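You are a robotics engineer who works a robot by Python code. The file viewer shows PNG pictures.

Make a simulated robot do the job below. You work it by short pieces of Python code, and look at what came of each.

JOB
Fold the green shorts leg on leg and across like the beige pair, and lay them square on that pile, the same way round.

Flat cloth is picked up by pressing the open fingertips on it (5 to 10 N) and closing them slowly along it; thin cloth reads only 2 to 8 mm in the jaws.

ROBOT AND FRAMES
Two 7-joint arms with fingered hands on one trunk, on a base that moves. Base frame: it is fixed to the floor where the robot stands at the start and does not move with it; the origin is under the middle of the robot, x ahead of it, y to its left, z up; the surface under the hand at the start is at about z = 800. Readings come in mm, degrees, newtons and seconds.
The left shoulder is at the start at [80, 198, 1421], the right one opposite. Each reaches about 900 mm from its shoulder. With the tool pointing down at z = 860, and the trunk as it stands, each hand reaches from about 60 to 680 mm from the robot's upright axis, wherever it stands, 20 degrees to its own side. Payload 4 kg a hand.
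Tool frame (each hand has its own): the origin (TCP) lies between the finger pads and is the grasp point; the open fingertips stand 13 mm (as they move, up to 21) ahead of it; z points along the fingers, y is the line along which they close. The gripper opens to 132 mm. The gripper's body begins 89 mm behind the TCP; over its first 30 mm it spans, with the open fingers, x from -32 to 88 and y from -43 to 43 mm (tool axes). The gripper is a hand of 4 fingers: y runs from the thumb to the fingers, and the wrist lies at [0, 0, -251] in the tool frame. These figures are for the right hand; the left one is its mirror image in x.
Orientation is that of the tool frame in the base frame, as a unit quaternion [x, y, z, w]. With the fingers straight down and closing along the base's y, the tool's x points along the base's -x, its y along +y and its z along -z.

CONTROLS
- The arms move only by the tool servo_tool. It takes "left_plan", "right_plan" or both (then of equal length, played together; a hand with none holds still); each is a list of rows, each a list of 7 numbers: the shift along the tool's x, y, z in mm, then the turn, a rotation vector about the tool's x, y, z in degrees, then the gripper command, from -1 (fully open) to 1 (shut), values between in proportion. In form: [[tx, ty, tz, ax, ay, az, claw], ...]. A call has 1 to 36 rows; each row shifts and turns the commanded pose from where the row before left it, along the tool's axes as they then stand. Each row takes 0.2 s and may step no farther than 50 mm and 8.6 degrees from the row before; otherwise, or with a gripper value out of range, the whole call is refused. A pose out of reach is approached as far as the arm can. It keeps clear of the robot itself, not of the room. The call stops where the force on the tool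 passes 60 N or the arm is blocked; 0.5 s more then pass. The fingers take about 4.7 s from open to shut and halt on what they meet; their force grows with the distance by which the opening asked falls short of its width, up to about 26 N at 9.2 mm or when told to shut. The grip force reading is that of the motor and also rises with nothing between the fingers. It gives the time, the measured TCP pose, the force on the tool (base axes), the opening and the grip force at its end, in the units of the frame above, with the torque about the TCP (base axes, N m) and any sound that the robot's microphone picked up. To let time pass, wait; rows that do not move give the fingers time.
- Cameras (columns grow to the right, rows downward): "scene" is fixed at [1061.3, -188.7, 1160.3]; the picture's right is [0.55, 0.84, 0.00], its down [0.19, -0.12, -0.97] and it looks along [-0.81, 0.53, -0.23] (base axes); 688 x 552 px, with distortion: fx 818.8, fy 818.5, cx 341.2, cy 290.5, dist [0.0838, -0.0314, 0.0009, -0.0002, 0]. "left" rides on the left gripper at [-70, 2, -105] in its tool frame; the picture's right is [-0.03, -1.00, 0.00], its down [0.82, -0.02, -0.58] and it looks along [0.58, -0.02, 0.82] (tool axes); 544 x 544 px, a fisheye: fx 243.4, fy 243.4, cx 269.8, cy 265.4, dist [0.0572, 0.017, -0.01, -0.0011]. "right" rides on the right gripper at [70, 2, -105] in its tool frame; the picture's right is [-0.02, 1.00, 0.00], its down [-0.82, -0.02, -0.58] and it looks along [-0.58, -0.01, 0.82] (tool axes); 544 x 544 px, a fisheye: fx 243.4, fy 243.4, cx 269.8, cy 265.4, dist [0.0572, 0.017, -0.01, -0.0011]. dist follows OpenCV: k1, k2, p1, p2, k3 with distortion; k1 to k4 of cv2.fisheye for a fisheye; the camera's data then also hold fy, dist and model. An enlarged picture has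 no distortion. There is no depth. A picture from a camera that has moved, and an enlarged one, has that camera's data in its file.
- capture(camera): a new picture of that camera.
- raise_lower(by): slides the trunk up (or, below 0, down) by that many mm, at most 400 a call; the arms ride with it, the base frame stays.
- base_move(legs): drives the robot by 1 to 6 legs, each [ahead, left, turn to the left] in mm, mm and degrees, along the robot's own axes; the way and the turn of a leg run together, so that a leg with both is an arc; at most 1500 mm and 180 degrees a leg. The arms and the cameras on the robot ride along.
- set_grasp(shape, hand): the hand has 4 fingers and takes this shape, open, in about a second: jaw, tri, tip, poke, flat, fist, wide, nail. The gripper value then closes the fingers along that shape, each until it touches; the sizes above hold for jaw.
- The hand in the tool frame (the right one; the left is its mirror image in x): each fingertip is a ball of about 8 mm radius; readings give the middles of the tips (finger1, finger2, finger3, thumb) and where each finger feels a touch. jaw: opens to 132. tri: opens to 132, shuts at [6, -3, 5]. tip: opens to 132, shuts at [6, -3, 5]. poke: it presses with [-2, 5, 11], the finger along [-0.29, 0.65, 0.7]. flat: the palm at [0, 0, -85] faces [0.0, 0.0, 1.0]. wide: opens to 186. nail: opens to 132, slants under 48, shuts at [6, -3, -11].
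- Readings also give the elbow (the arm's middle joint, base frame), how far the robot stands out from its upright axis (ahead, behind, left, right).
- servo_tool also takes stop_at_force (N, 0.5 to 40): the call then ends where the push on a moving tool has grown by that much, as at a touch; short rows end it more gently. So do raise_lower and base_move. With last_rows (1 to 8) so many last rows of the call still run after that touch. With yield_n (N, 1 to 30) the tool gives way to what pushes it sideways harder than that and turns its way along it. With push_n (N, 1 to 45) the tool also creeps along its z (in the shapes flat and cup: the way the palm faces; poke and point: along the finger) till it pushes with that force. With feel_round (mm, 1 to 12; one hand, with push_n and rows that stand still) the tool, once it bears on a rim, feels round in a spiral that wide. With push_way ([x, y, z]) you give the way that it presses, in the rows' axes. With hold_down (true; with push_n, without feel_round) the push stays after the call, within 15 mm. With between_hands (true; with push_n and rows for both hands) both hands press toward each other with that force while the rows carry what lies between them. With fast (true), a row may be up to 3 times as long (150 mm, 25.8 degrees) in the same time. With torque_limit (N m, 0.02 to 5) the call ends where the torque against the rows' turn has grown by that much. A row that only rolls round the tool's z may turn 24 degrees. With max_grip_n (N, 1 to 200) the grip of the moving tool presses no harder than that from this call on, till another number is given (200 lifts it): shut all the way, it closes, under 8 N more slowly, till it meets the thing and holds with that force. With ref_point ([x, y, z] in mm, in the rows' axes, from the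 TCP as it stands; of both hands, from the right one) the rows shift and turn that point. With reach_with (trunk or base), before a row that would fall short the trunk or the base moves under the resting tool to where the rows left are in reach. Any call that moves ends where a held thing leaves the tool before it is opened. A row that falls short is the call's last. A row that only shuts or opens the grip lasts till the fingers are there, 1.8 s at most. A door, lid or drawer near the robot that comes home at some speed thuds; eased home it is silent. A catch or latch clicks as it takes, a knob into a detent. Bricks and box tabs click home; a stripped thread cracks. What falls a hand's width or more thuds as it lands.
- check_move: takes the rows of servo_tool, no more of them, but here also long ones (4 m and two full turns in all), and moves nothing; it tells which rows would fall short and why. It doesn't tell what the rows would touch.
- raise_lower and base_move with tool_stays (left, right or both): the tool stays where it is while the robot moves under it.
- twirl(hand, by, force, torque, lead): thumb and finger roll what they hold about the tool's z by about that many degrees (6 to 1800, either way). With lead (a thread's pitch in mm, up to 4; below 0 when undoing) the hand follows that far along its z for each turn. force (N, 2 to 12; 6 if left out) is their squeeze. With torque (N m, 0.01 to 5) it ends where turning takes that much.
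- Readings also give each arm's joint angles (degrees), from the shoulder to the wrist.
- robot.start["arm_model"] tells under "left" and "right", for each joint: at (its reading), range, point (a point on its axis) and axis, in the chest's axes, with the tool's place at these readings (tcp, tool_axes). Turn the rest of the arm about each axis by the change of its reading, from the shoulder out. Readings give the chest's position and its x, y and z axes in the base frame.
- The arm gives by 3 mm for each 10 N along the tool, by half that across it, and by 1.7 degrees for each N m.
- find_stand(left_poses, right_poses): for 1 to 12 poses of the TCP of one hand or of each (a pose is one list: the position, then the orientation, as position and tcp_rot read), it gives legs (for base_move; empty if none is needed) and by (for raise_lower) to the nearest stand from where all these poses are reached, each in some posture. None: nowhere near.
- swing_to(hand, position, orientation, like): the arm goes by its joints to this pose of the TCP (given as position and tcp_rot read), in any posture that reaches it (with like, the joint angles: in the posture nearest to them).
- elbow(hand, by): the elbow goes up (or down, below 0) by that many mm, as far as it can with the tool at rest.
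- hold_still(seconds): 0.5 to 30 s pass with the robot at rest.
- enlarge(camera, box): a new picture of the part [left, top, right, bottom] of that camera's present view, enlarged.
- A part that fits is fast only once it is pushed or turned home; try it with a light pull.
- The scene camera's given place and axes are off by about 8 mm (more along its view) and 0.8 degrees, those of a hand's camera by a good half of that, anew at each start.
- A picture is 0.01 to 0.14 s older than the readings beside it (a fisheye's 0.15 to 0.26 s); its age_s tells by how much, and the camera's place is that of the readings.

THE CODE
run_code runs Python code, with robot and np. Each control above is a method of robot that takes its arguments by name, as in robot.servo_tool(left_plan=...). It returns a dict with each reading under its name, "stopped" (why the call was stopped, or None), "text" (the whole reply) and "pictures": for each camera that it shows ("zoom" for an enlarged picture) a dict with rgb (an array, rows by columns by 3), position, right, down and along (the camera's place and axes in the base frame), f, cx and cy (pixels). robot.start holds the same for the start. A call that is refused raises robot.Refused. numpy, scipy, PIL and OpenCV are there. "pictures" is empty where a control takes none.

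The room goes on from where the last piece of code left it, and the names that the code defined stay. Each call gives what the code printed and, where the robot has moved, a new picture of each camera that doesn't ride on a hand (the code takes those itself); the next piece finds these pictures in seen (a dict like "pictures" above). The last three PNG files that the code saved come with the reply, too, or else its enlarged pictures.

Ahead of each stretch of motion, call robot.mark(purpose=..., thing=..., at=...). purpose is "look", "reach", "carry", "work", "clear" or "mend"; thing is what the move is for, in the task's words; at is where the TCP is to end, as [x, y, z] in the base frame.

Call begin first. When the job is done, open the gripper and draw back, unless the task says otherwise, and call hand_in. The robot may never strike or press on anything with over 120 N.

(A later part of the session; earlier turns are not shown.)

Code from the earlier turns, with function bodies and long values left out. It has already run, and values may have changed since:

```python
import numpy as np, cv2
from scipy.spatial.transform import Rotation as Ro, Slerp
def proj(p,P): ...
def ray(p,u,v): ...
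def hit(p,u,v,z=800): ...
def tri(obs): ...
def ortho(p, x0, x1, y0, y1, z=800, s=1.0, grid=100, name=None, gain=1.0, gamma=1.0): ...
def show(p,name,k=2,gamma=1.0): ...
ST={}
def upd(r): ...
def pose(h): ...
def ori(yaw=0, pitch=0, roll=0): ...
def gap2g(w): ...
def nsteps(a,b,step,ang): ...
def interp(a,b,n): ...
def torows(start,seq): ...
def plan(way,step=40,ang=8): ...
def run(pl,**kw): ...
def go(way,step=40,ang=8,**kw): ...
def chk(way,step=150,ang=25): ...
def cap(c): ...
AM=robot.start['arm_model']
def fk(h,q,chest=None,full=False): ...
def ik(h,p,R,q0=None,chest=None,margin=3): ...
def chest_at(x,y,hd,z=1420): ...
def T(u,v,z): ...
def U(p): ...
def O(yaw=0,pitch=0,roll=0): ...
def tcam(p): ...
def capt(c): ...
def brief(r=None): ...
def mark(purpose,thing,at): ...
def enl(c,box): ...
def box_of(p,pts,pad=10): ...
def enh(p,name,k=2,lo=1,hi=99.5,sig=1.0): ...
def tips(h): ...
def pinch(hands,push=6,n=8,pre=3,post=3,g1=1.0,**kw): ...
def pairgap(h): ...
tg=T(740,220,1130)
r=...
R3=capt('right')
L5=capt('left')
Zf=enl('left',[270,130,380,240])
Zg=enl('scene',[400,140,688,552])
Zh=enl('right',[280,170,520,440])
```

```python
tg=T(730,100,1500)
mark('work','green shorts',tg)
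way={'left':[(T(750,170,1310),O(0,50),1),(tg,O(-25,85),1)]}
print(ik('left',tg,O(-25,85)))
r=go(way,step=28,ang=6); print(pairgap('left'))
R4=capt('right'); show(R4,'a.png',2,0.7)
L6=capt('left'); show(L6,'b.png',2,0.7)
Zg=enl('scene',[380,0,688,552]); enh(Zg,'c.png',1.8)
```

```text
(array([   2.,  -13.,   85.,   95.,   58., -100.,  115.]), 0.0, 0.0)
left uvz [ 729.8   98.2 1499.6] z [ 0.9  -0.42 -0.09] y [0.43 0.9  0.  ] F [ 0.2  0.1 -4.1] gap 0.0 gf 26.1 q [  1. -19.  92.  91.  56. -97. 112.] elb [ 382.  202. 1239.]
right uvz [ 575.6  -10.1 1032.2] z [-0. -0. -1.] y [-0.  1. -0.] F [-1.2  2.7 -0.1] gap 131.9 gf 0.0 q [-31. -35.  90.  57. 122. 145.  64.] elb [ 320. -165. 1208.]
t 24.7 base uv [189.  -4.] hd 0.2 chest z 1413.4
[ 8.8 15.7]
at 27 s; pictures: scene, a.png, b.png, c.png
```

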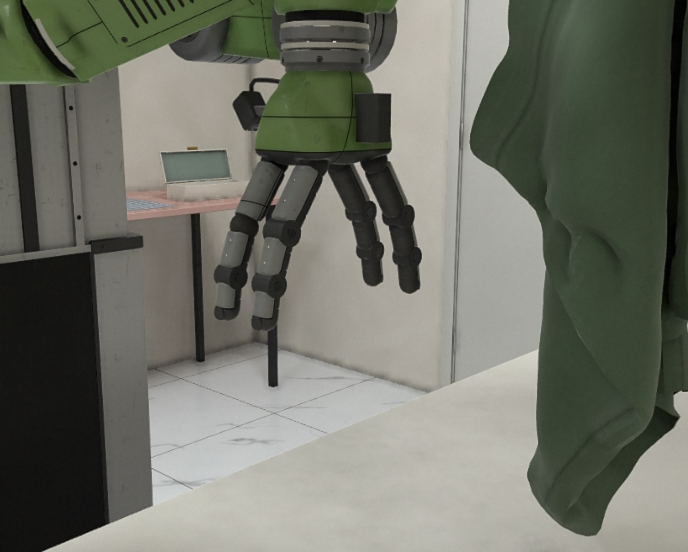

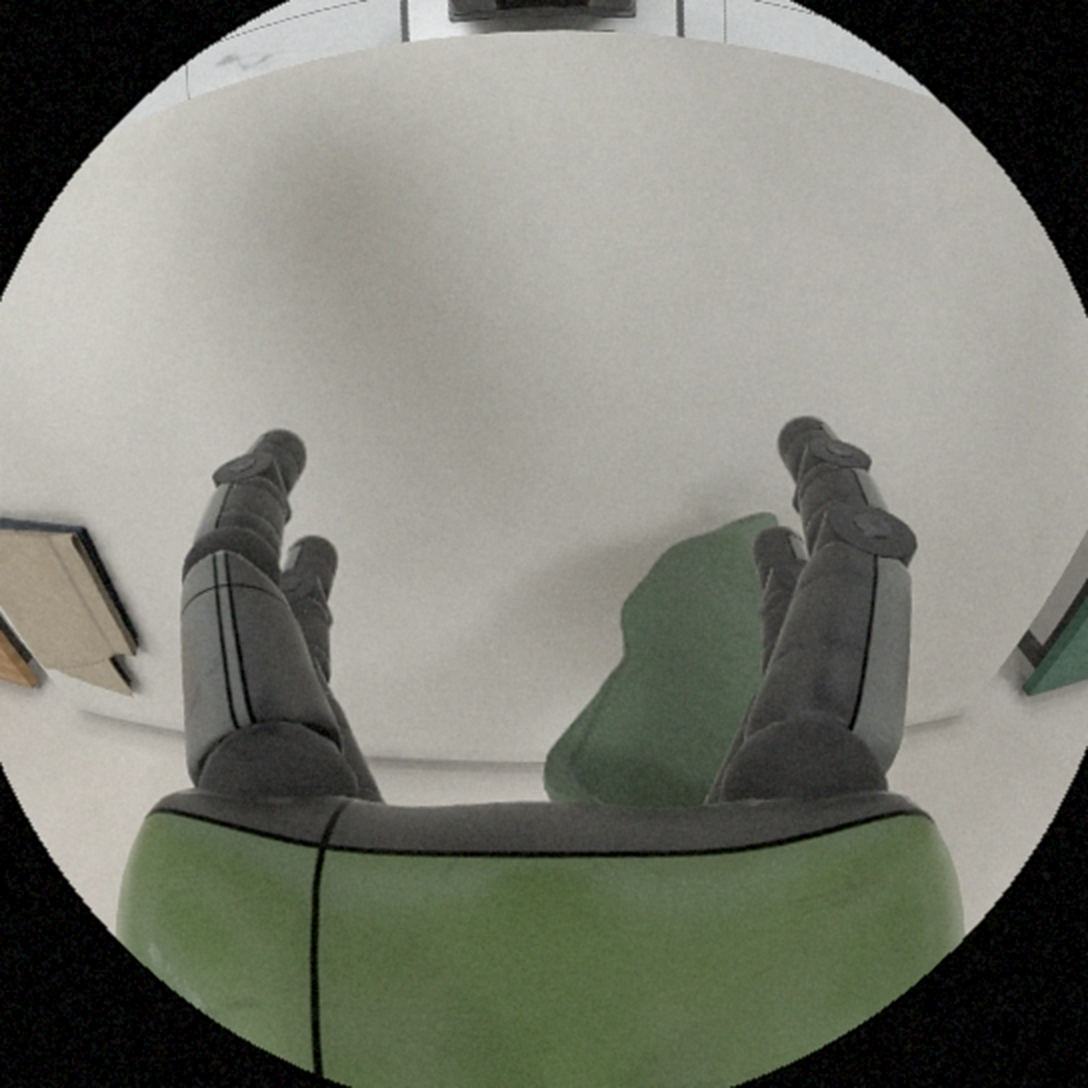

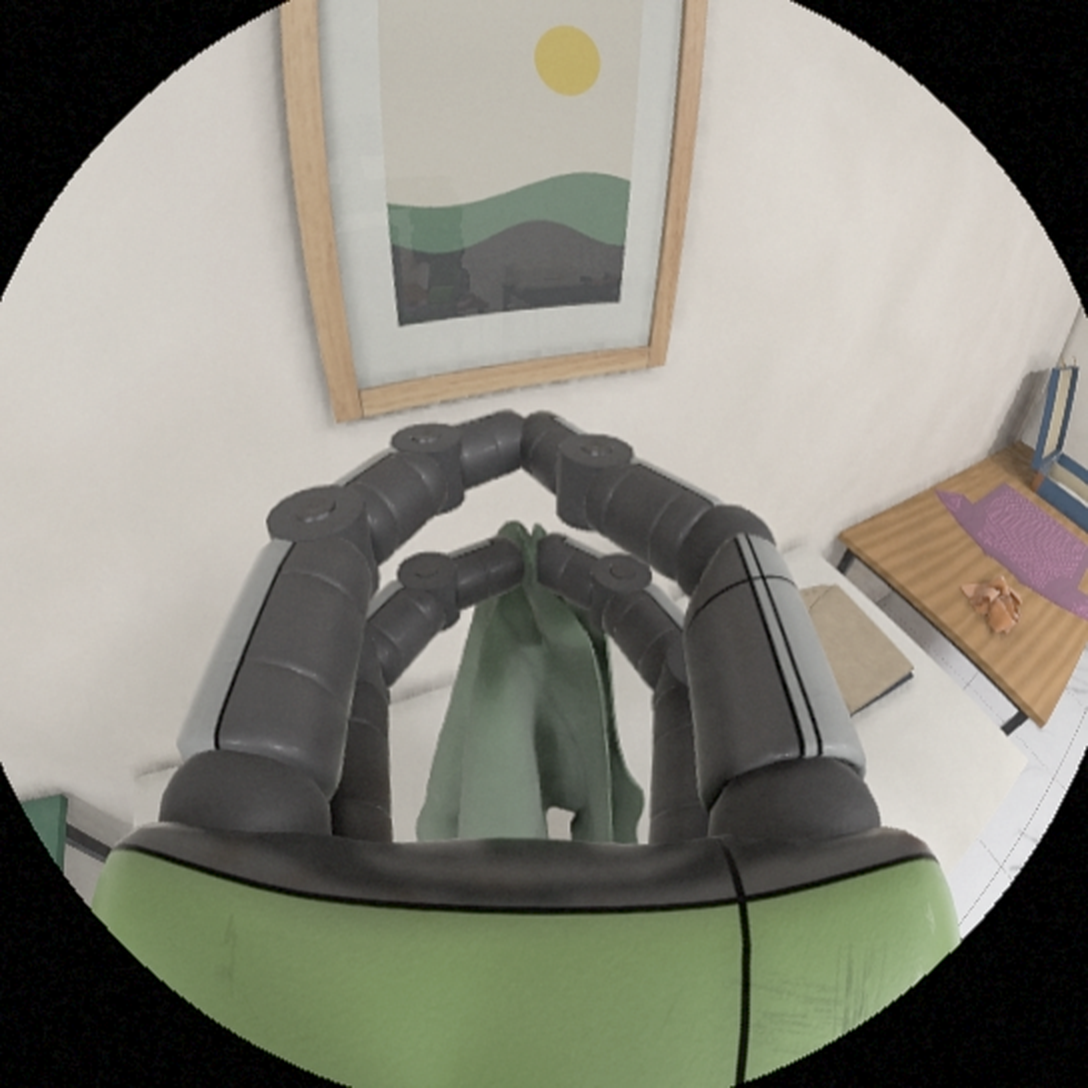

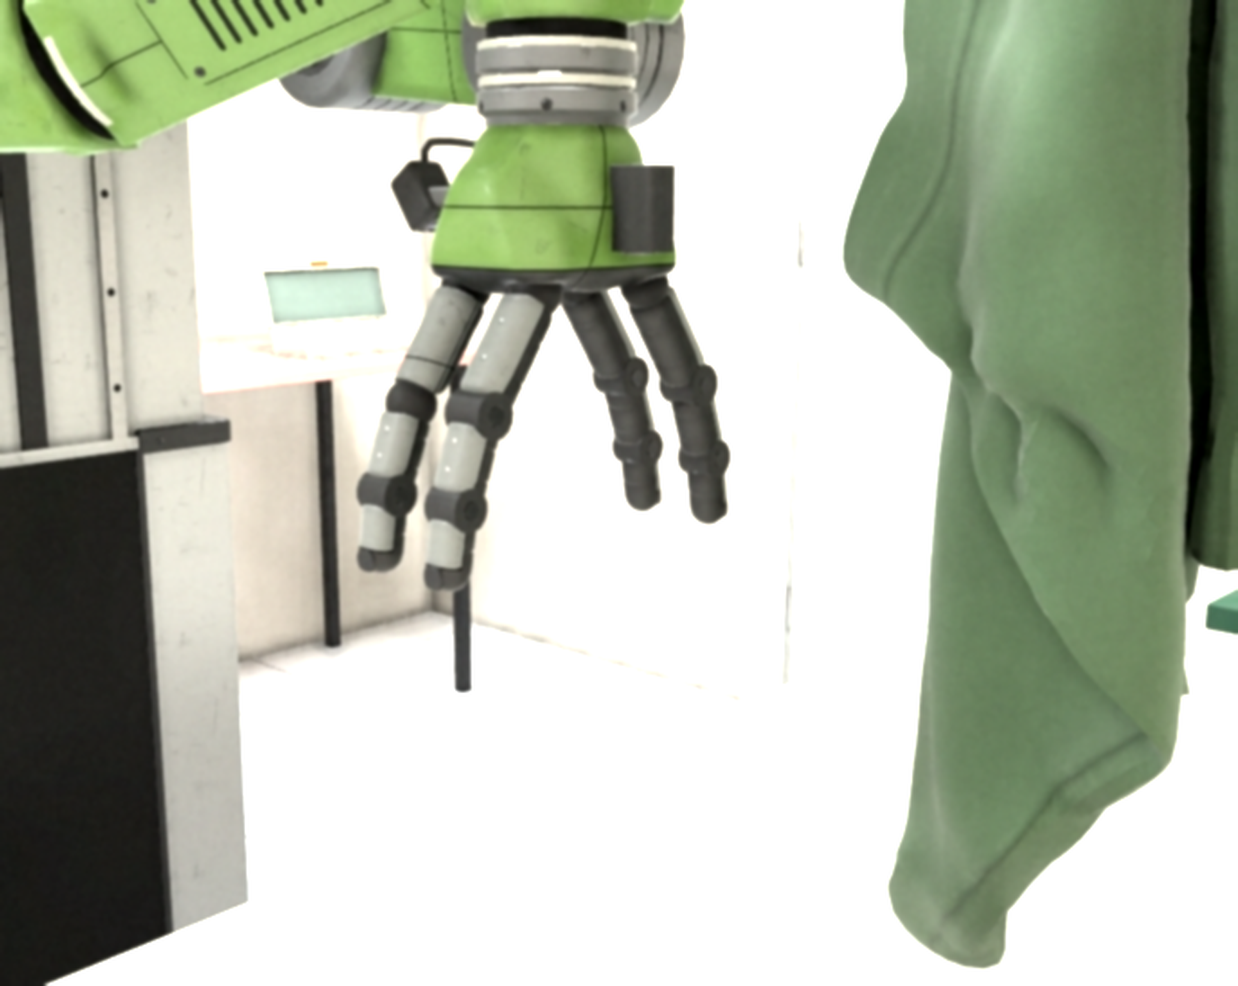

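```python
S2=capt('scene'); 
Zs=enl('scene',[440,0,660,240]); enh(Zs,'a.png',1.8)
Zr=enl('right',[250,290,370,410]); enh(Zr,'b.png',2)
Zl=enl('left',[250,330,350,430]); enh(Zl,'c.png',2)
print(np.abs(S2['rgb'].astype(int)-seen['scene']['rgb']).mean())
```

```text
3.4511132878328277
at 32 s; pictures: a.png, b.png, c.png
```

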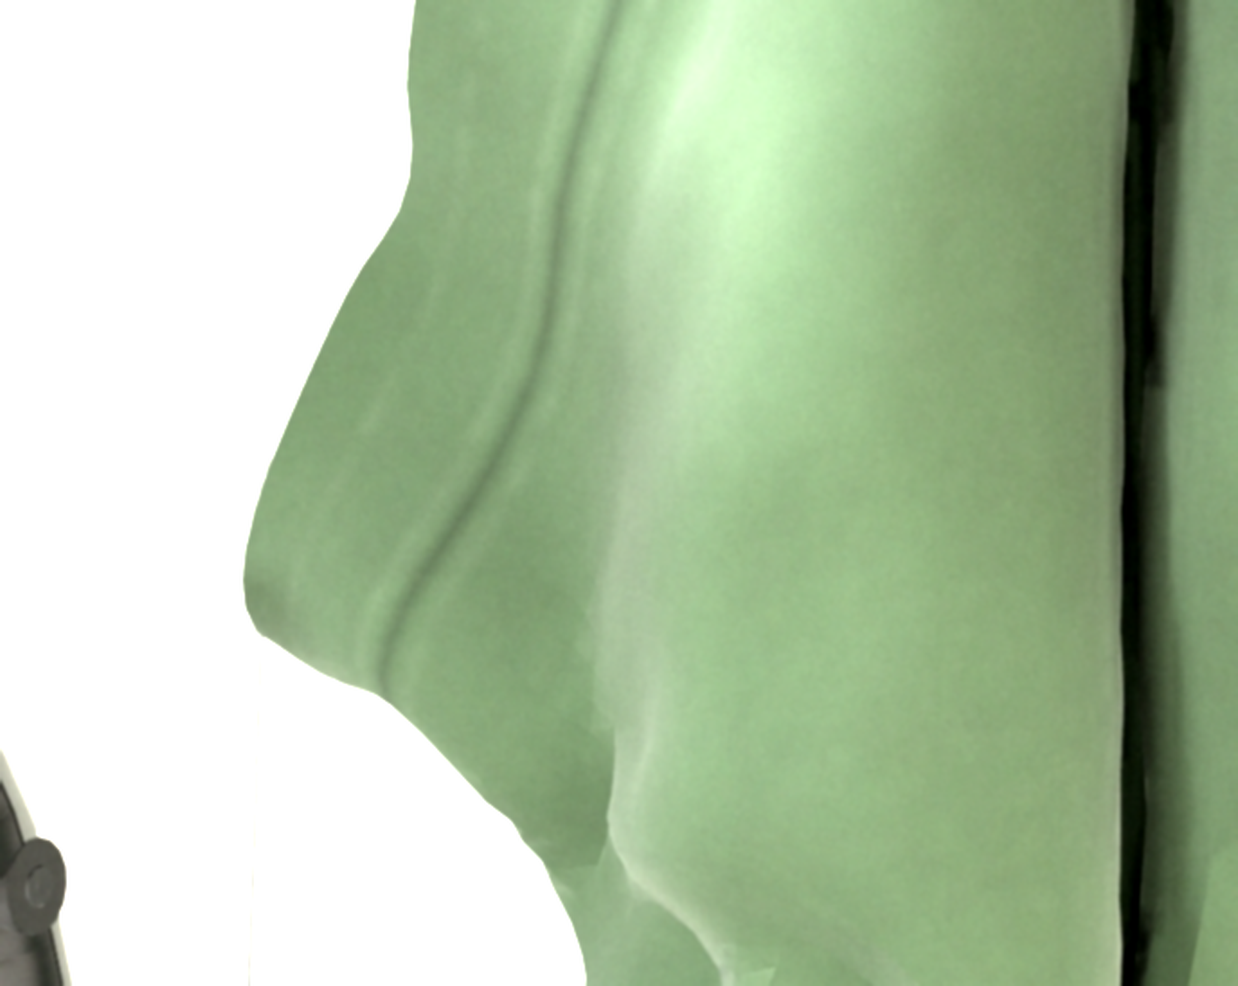

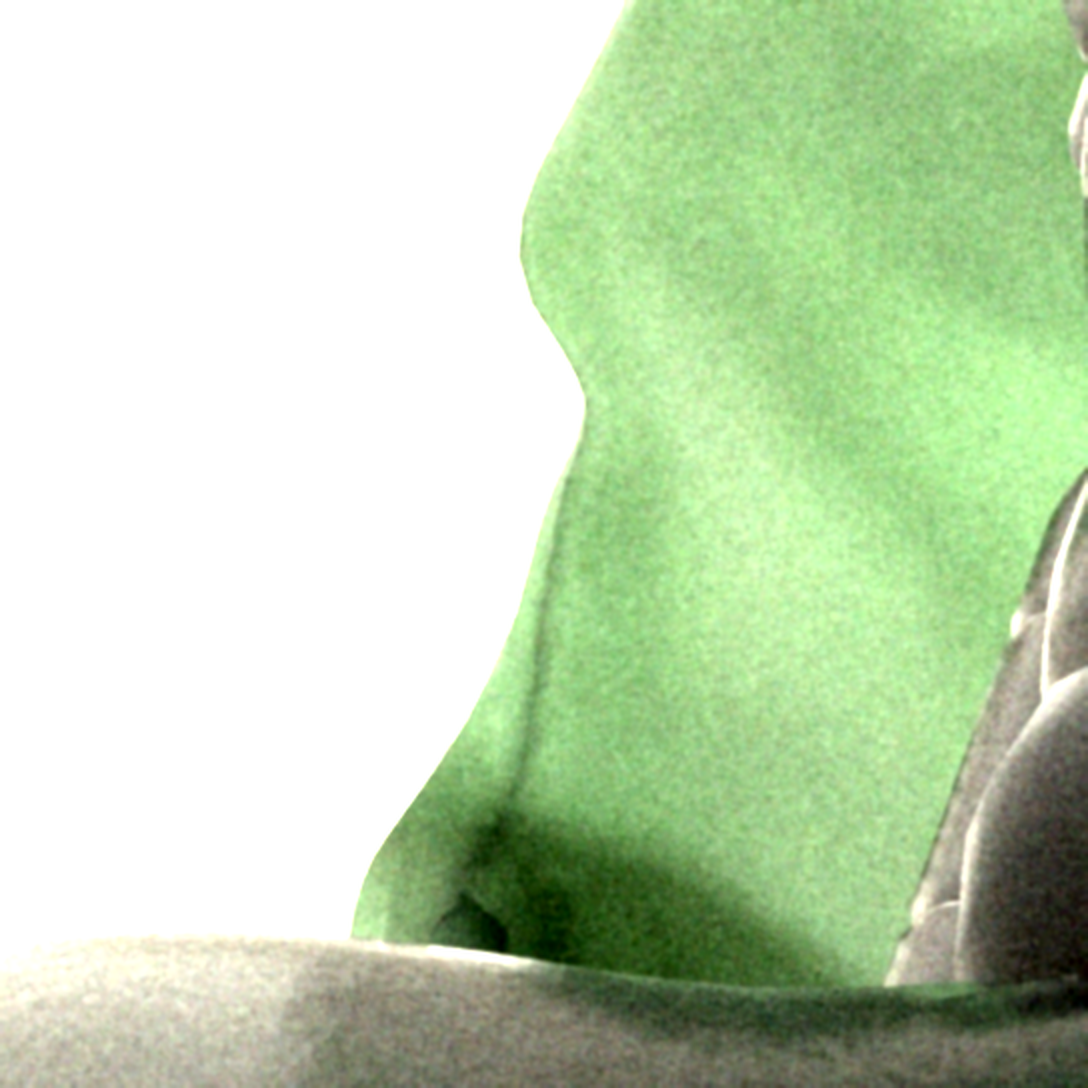

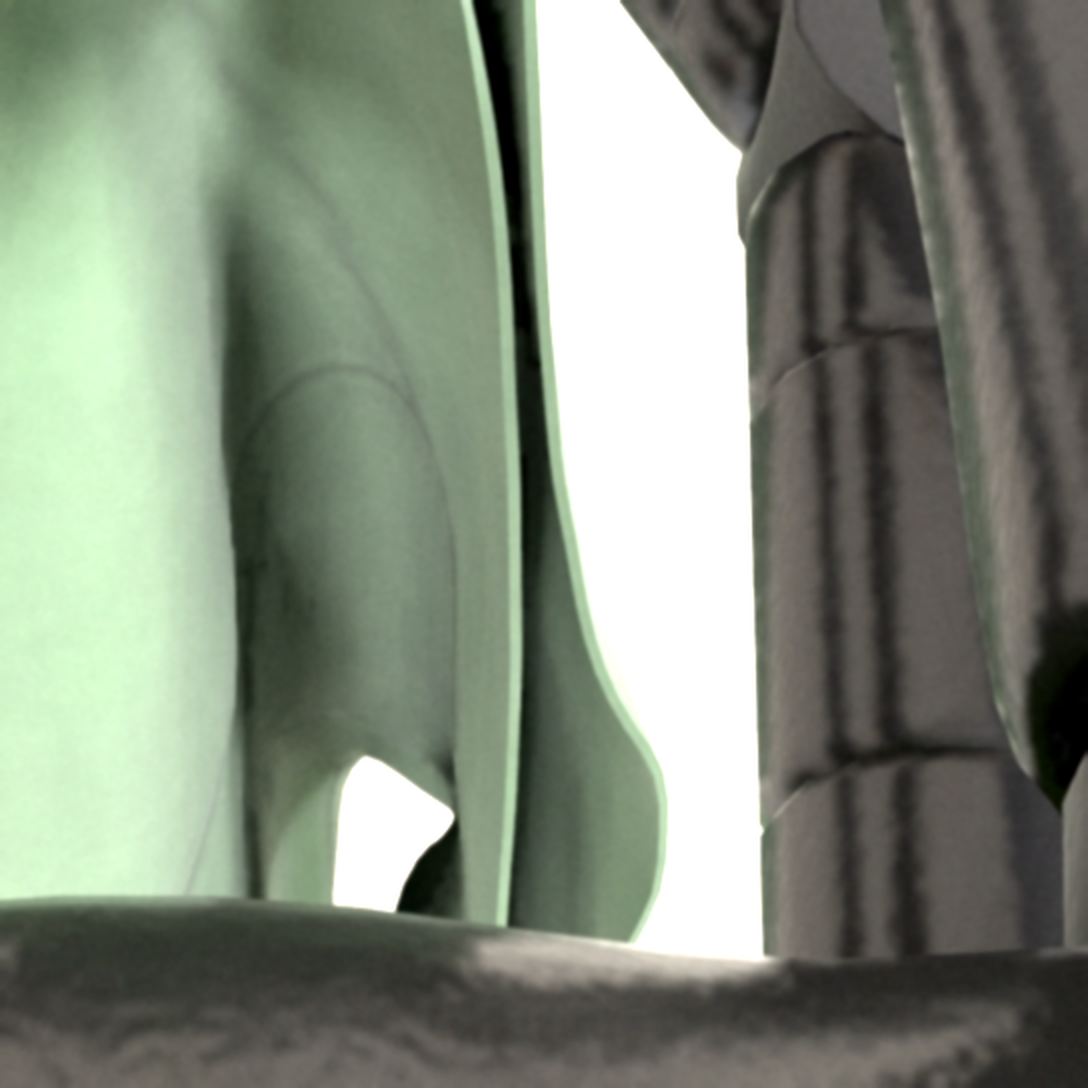

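```python
def gik(h,p,R,n=30,chest=None,seed=0,tol=1.0):
    rs=np.random.RandomState(seed); rg=np.array(AM[h]['range']); out=[]
    for i in range(n):
        q0=rg[:,0]+(rg[:,1]-rg[:,0])*rs.rand(7)
        q,e,a=ik(h,p,R,q0,chest)
        if e<tol and a<tol: out.append(q)
    return out
def track(h,poses,q0=None,chest=None,n=6):
    q=np.array(ST[h+'_joint angles'] if q0 is None else q0,float); cur=fk(h,q,chest); cur=(cur[0],Ro.from_matrix(cur[1]),0)
    for p,R in poses:
        worst=(0,0)
        for pp,RR,_ in interp(cur,(p,R,0),n):
            q,e,a=ik(h,pp,RR,q,chest); worst=(max(worst[0],e),max(worst[1],a))
        print('  ',np.round(U(p)),q,'end',e,a,'worst',worst); cur=(p,R,0)
    return q
for pit in (45,60,90):
  for yaw in (15,30):
    print(pit,yaw); track('right',[(T(640,-30,1130),O(yaw,pit)),(T(710,30,1135),O(yaw,pit))])
Zs=enl('scene',[440,0,660,240]); enh(Zs,'a.png',1.8)
R5=capt('right'); show(R5,'b.png',2,0.7)
```

```text
45 15
   [ 640.  -30. 1130.] [-31. -52.  73. 103. 139.  97.  74.] end 0.0 0.0 worst (0, 0)
   [ 710.   30. 1135.] [-34. -31.  73.  83. 137.  98.  76.] end 0.0 0.0 worst (0, 0)
45 30
   [ 640.  -30. 1130.] [-20. -54.  74. 104. 159.  95.  53.] end 0.0 0.0 worst (0, 0)
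   [ 710.   30. 1135.] [-25. -33.  74.  83. 154.  95.  58.] end 0.0 0.0 worst (0, 0)
60 15
   [ 640.  -30. 1130.] [-34. -59.  63. 111. 141.  68.  93.] end 0.0 0.0 worst (0, 0)
   [ 710.   30. 1135.] [-36. -38.  63.  93. 139.  73.  91.] end 0.0 0.0 worst (0, 0)
60 30
   [ 640.  -30. 1130.] [-21. -20.   8. 144. 161.  87.  58.] end 3.0 2.0 worst (3.0, 2.0)
   [ 710.   30. 1135.] [-25.   3.  -6. 137. 159.  88.  61.] end 0.0 0.0 worst (1.9, 1.4)
90 15
   [ 640.  -30. 1130.] [-38. -55.  42. 107.  91.  27. 164.] end 0.0 0.0 worst (0, 0)
   [ 710.   30. 1135.] [-39. -38.  44.  94. 103.  30. 149.] end 0.0 0.0 worst (0, 0)
90 30
   [ 640.  -30. 1130.] [-16. -63.  52.  99. 108. -15. 169.] end 2.5 1.8 worst (4.3, 2.5)
   [ 710.   30. 1135.] [-24. -59.  77.  71. 104.  -7. 169.] end 0.0 0.0 worst (2.0, 1.5)
at 37 s; pictures: a.png, b.png
```

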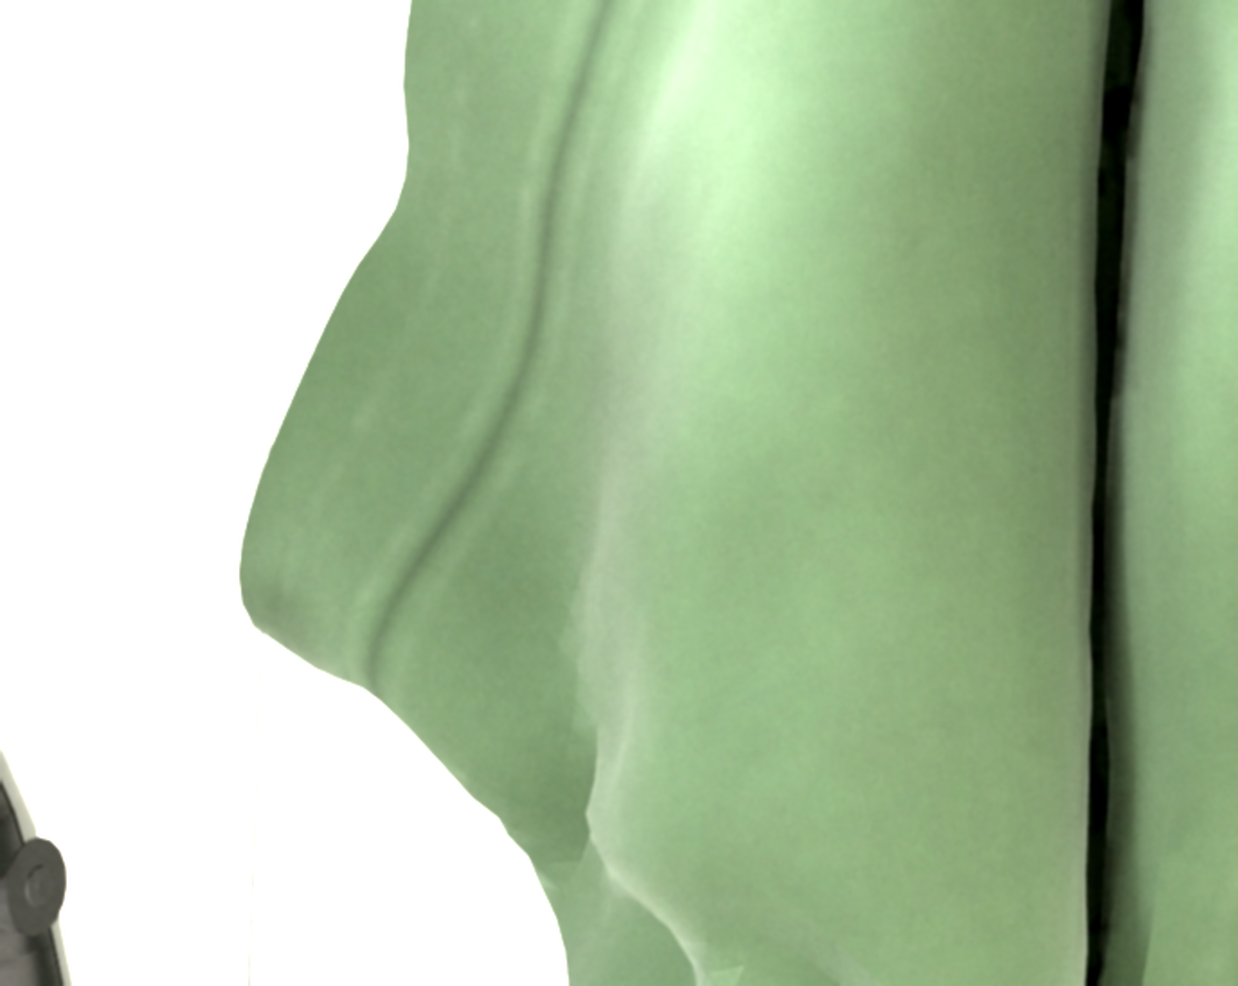

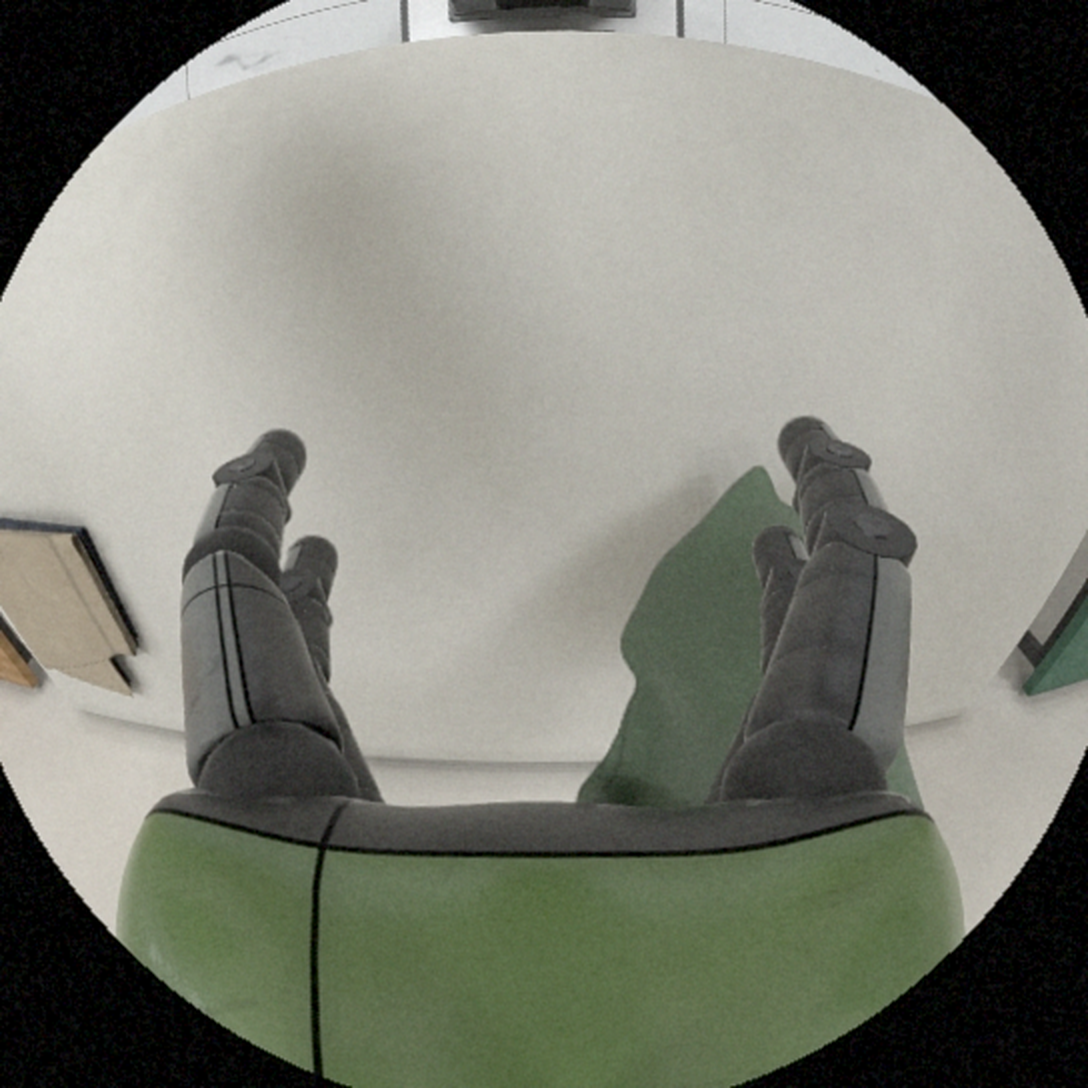

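```python
d=ray(Zs,250/1.8,605/1.8); o=Zs['position']
for v in (-20,0,20,40,60): print(o+d*(v-o[1])/d[1])
tg=T(620,-35,1135)
way={'right':[(tg,O(22,48),gap2g(100))]}
r=chk(way)
if 'every row' in r['text']:
    mark('reach','green shorts',tg)
    go(way,step=25,ang=6)
    R6=capt('right'); show(R6,'b.png',2,0.7)
    Zr=enl('right',[160,160,380,400]); enh(Zr,'c.png',2)
```

```text
[ 699.64945887  -20.         1132.80053537]
[ 685.43751453    0.         1131.45183033]
[ 671.2255702    20.         1130.10312528]
[ 657.01362586   40.         1128.75442024]
[ 642.80168152   60.         1127.40571519]
every row is in reach
right fingertips at the last pose, as now bent (base frame): [[560.0, 163.0, 1119.0], [580.0, 177.0, 1146.0], [666.0, 57.0, 1146.0], [646.0, 43.0, 1119.0]]
left uvz [ 729.4   97.6 1499.2] z [ 0.9  -0.42 -0.09] y [0.42 0.91 0.  ] F [ 0.3  1.3 -4.1] gap 0.0 gf 26.2 q [  1. -19.  92.  91.  56. -97. 112.] elb [ 382.  202. 1239.]
right uvz [ 619.5  -35.2 1135.1] z [ 0.69  0.28 -0.67] y [-0.37  0.93 -0.  ] F [-0.7  2.7 -1.9] gap 97.6 gf 0.2 q [-27. -54.  64. 115. 148.  92.  67.] elb [ 206. -229. 1157.]
t 39.2 base uv [189.  -4.] hd 0.2 chest z 1413.5
at 39 s; pictures: scene, b.png, c.png
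```

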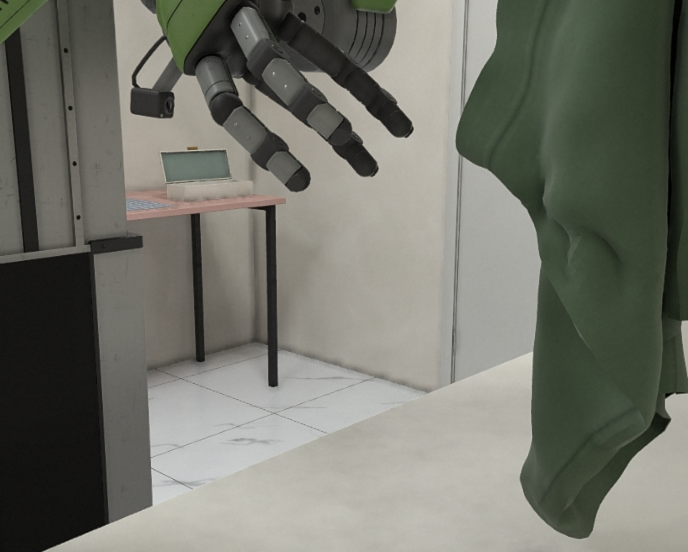

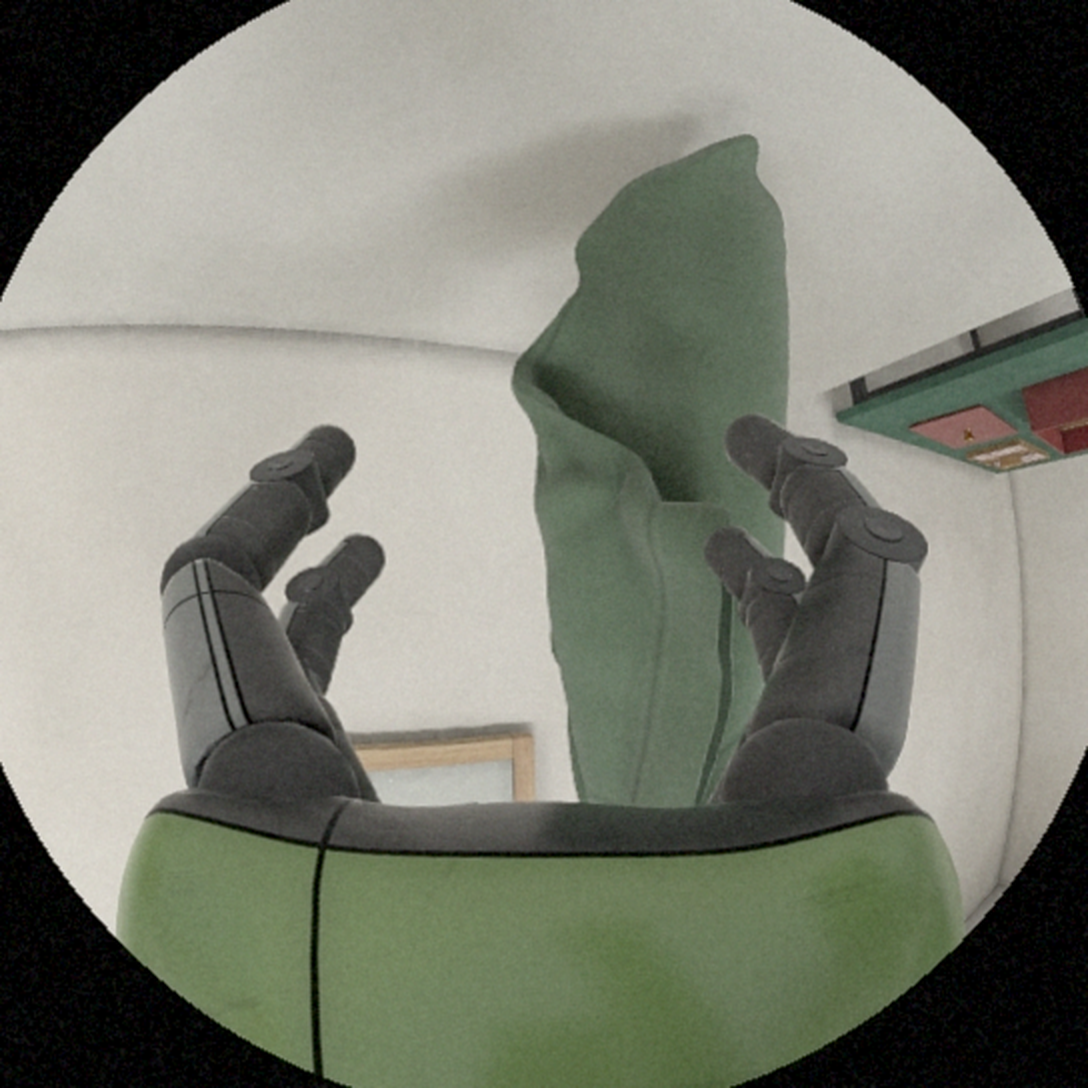

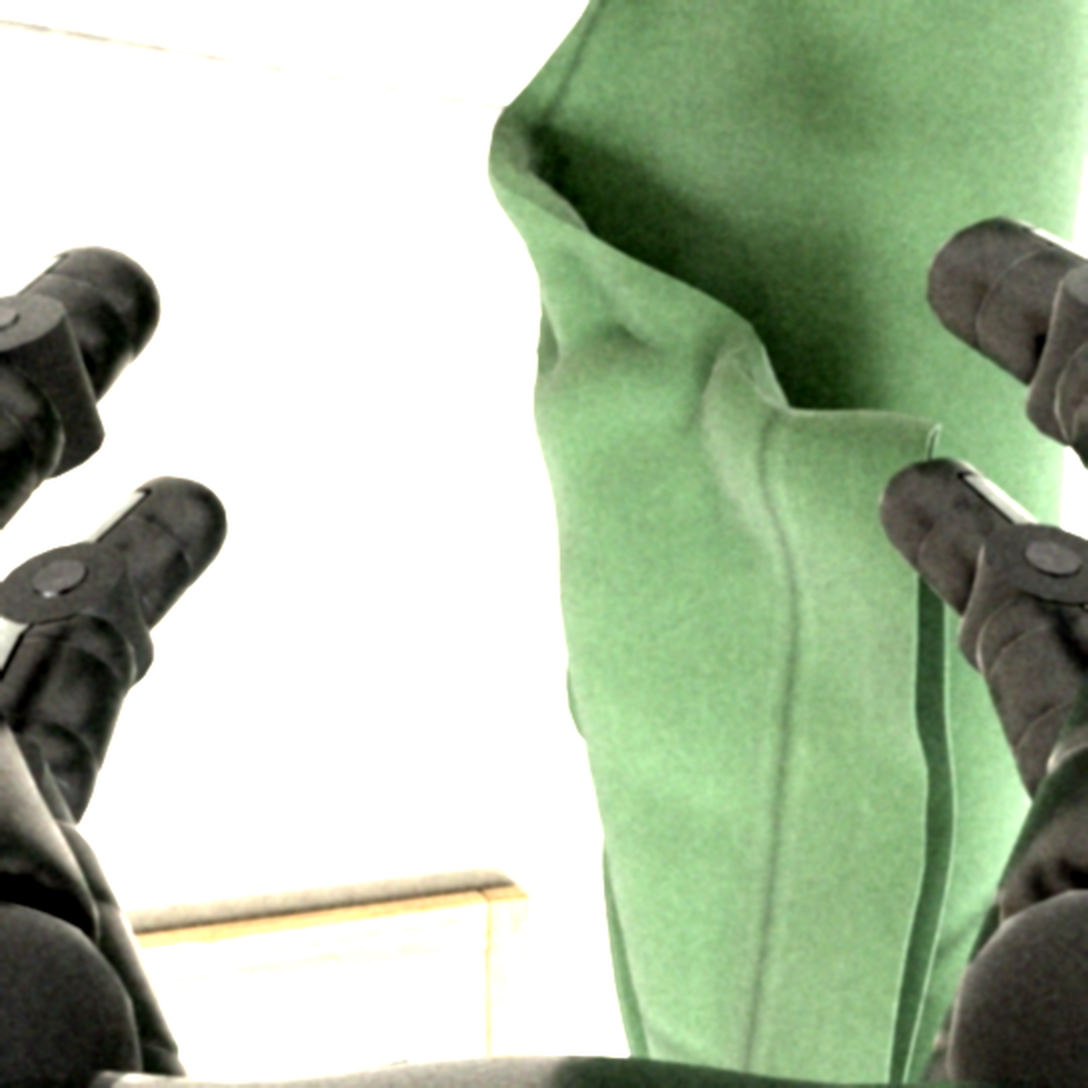

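```python
Zr=enl('right',[280,200,400,320]); Zs=enl('scene',[420,60,570,200])
enh(Zr,'a.png',2); enh(Zs,'b.png',1.8); print(ST['time_s'])
```

```text
39.2
at 39 s; pictures: a.png, b.png
```

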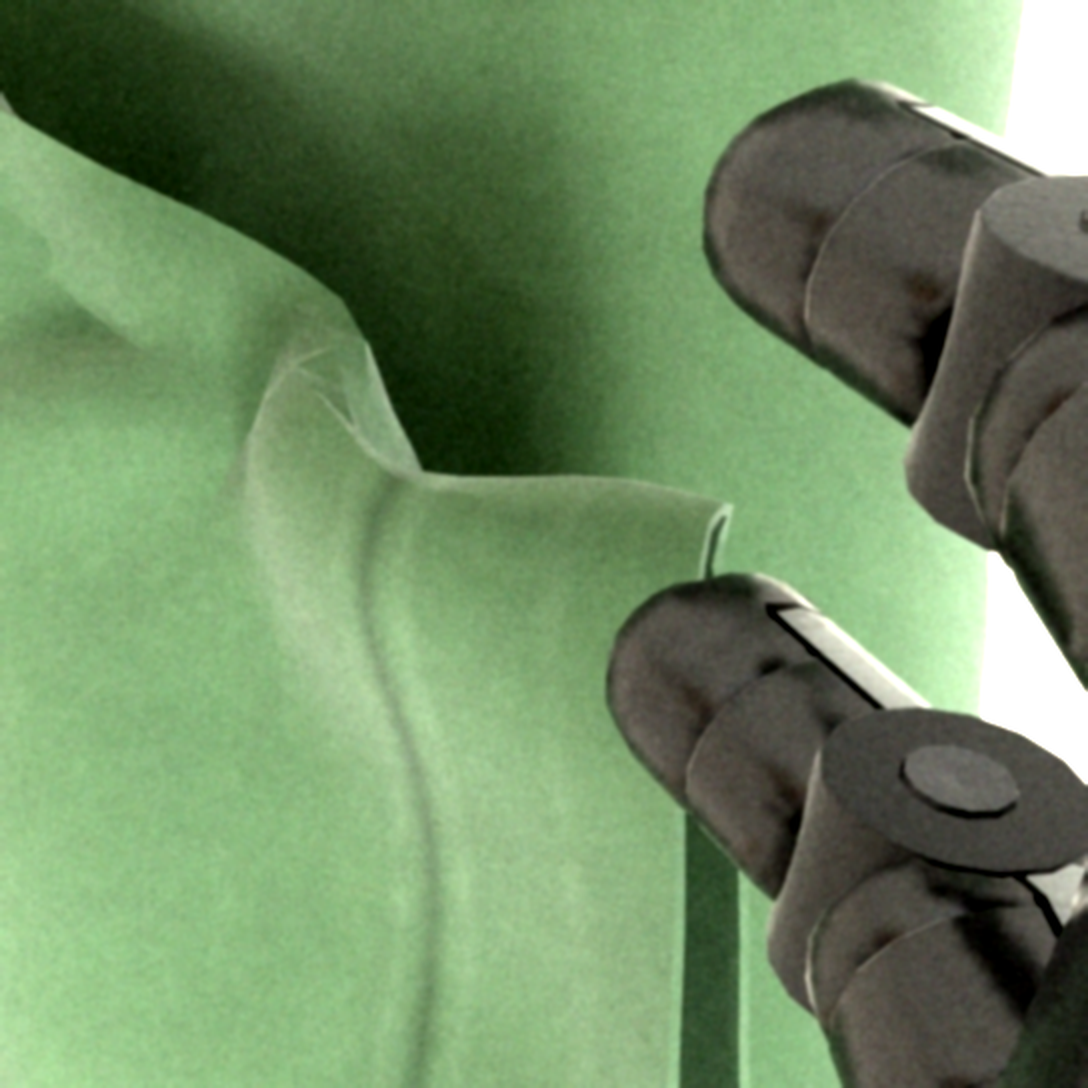

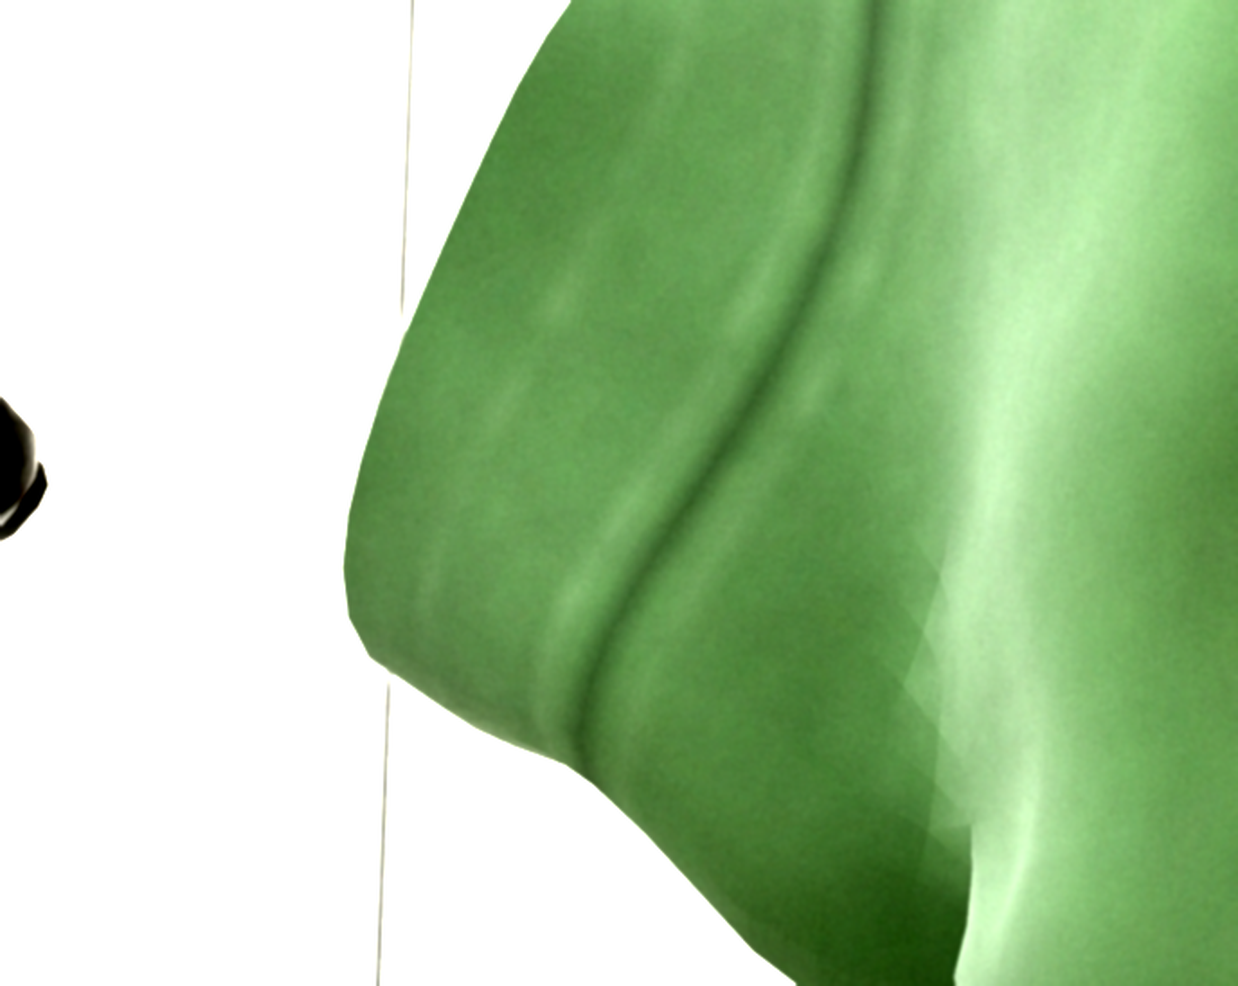

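```python
print('corner',tri([(Zr,728/2,505/2),(Zs,372/1.8,657/1.8)]))
print('seam end',tri([(Zr,400/2,472/2),(Zs,590/1.8,778/1.8)]))
def match(pa,ua,pb,curve):
    best=None
    c=np.array(curve,float); 
    for i in range(len(c)-1):
        for t in np.linspace(0,1,15):
            q=c[i]*(1-t)+c[i+1]*t
            X,e=tri([(pa,*ua),(pb,*q)])
            if best is None or e[0]<best[1]: best=(X.round(),e[0])
    return best
edge=np.array([(372,657),(348,610),(345,560),(360,460),(405,330),(470,190),(520,80),(572,0)])/1.8
seam=np.array([(590,778),(583,700),(610,620),(700,490),(790,340),(850,190),(877,0)])/1.8
for q in [(705,575),(685,820),(680,1080)]: print('edge',match(Zr,np.array(q)/2,Zs,edge))
for q in [(365,570),(405,740),(435,900),(420,1080)]: print('seam',match(Zr,np.array(q)/2,Zs,seam))
# check scene camera against the right fingertips
tp=tips('right'); print(tp.round()); print(proj(tcam(seen['scene']),tp).round())
Zt=enl('scene',[270,100,430,210]); show(Zt,'a.png',1.8,0.7); print(proj(Zt,tp)*1.8); print(proj(Zr,tp)*2)
```

```text
corner (array([ 646.01298421,   56.25962364, 1124.23089188]), [0.4, 0.4])
seam end (array([ 680.33406266,   44.1044206 , 1115.25780185]), [0.8, 0.8])
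edge (array([ 645.,   52., 1131.]), 0.0)
edge (array([ 650.,   53., 1154.]), 0.1)
edge (array([ 659.,   58., 1179.]), 0.1)
seam (array([ 683.,   41., 1126.]), 0.1)
seam (array([ 689.,   50., 1144.]), 0.1)
seam (array([ 695.,   57., 1163.]), 0.2)
seam (array([ 699.,   56., 1183.]), 0.0)
[[ 591.   14. 1119.]
 [ 613.   24. 1146.]
 [ 656.  -82. 1145.]
 [ 633.  -92. 1118.]]
[[362. 160.]
 [394. 122.]
 [334. 128.]
 [295. 174.]]
[[709.4292423  533.67578395]
 [960.70602277 240.65228383]
 [497.15079883 282.55877994]
 [193.1636555  635.85037913]]
[[  852.53591552   234.73236541]
 [  732.19009785   704.08236715]
 [ -861.7314525    728.8226386 ]
 [-1032.57940907   271.98254524]]
at 39 s; pictures: a.png
```

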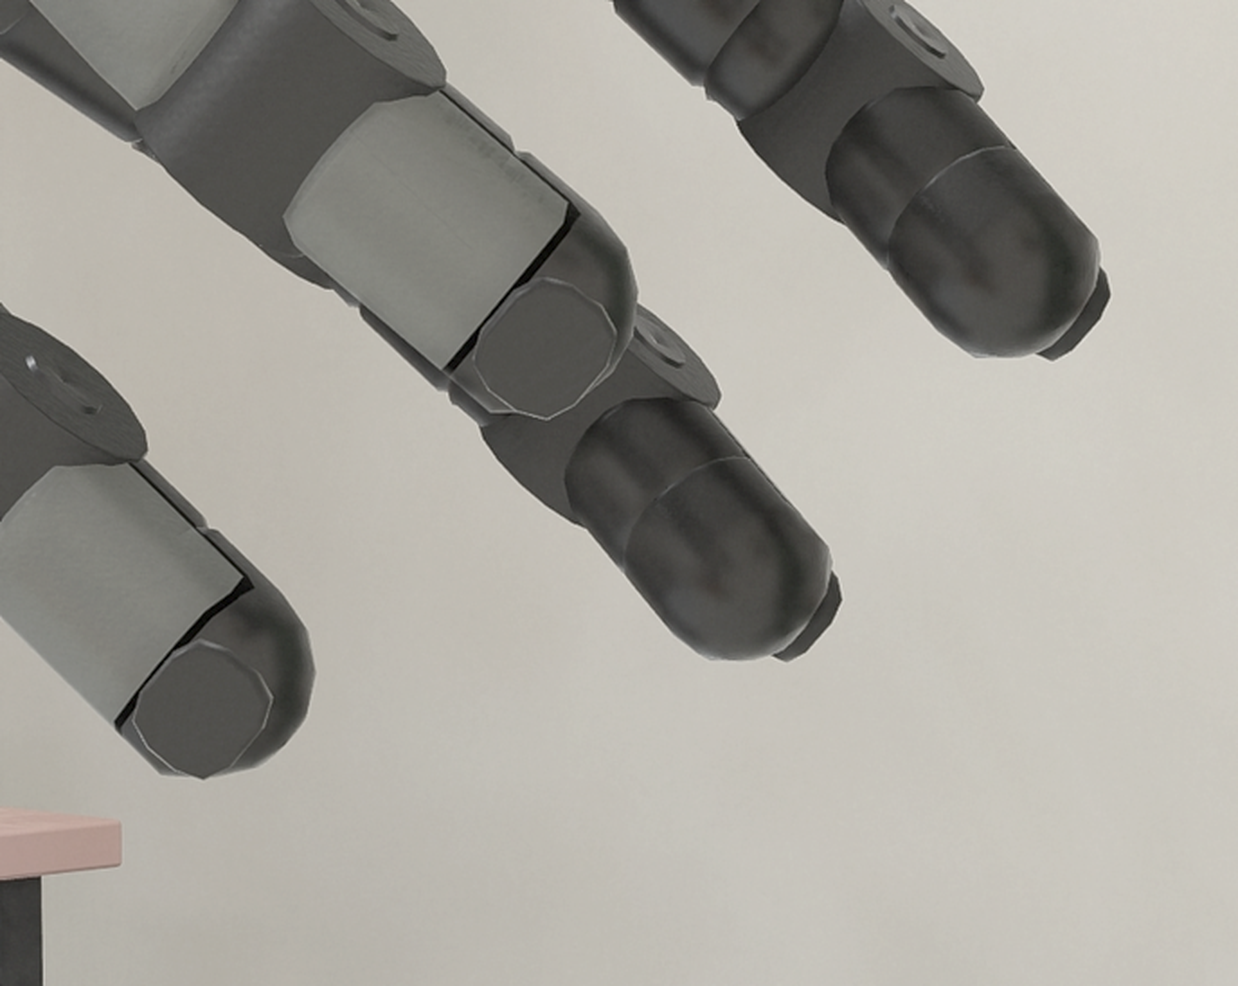

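```python
Rg=O(-10,68)
grasp=T(667,51,1153)
pre=grasp-Rg.apply([0,0,42])
way={'right':[(pre,Rg,gap2g(38))]}
r=chk({'right':[(pre,Rg,gap2g(38)),(grasp,Rg,gap2g(38))]})
if 'every row' in r['text']:
    mark('reach','green shorts',grasp)
    go(way,step=10,ang=4)
    R7=capt('right'); show(R7,'b.png',2,0.7)
    Zr=enl('right',[190,160,350,320]); enh(Zr,'c.png',2)
```

```text
every row is in reach
right fingertips at the last pose, as now bent (base frame): [[631.0, 260.0, 1135.0], [644.0, 260.0, 1169.0], [651.0, 147.0, 1169.0], [638.0, 145.0, 1135.0]]
left uvz [ 729.8   98.9 1498.9] z [ 0.9  -0.42 -0.09] y [0.43 0.91 0.  ] F [ 0.5  1.8 -3.8] gap 0.0 gf 26.1 q [  1. -20.  91.  92.  56. -96. 112.] elb [ 379.  201. 1240.]
right uvz [ 627.5   57.2 1169. ] z [ 0.91 -0.16 -0.38] y [0.17 0.99 0.  ] F [-1.8  3.  -1.1] gap 39.4 gf 0.1 q [-66. -30.  62.  88.  81. 108. 113.] elb [ 283. -165. 1147.]
t 42.4 base uv [189.  -4.] hd 0.2 chest z 1416.9
at 43 s; pictures: scene, b.png, c.png
```

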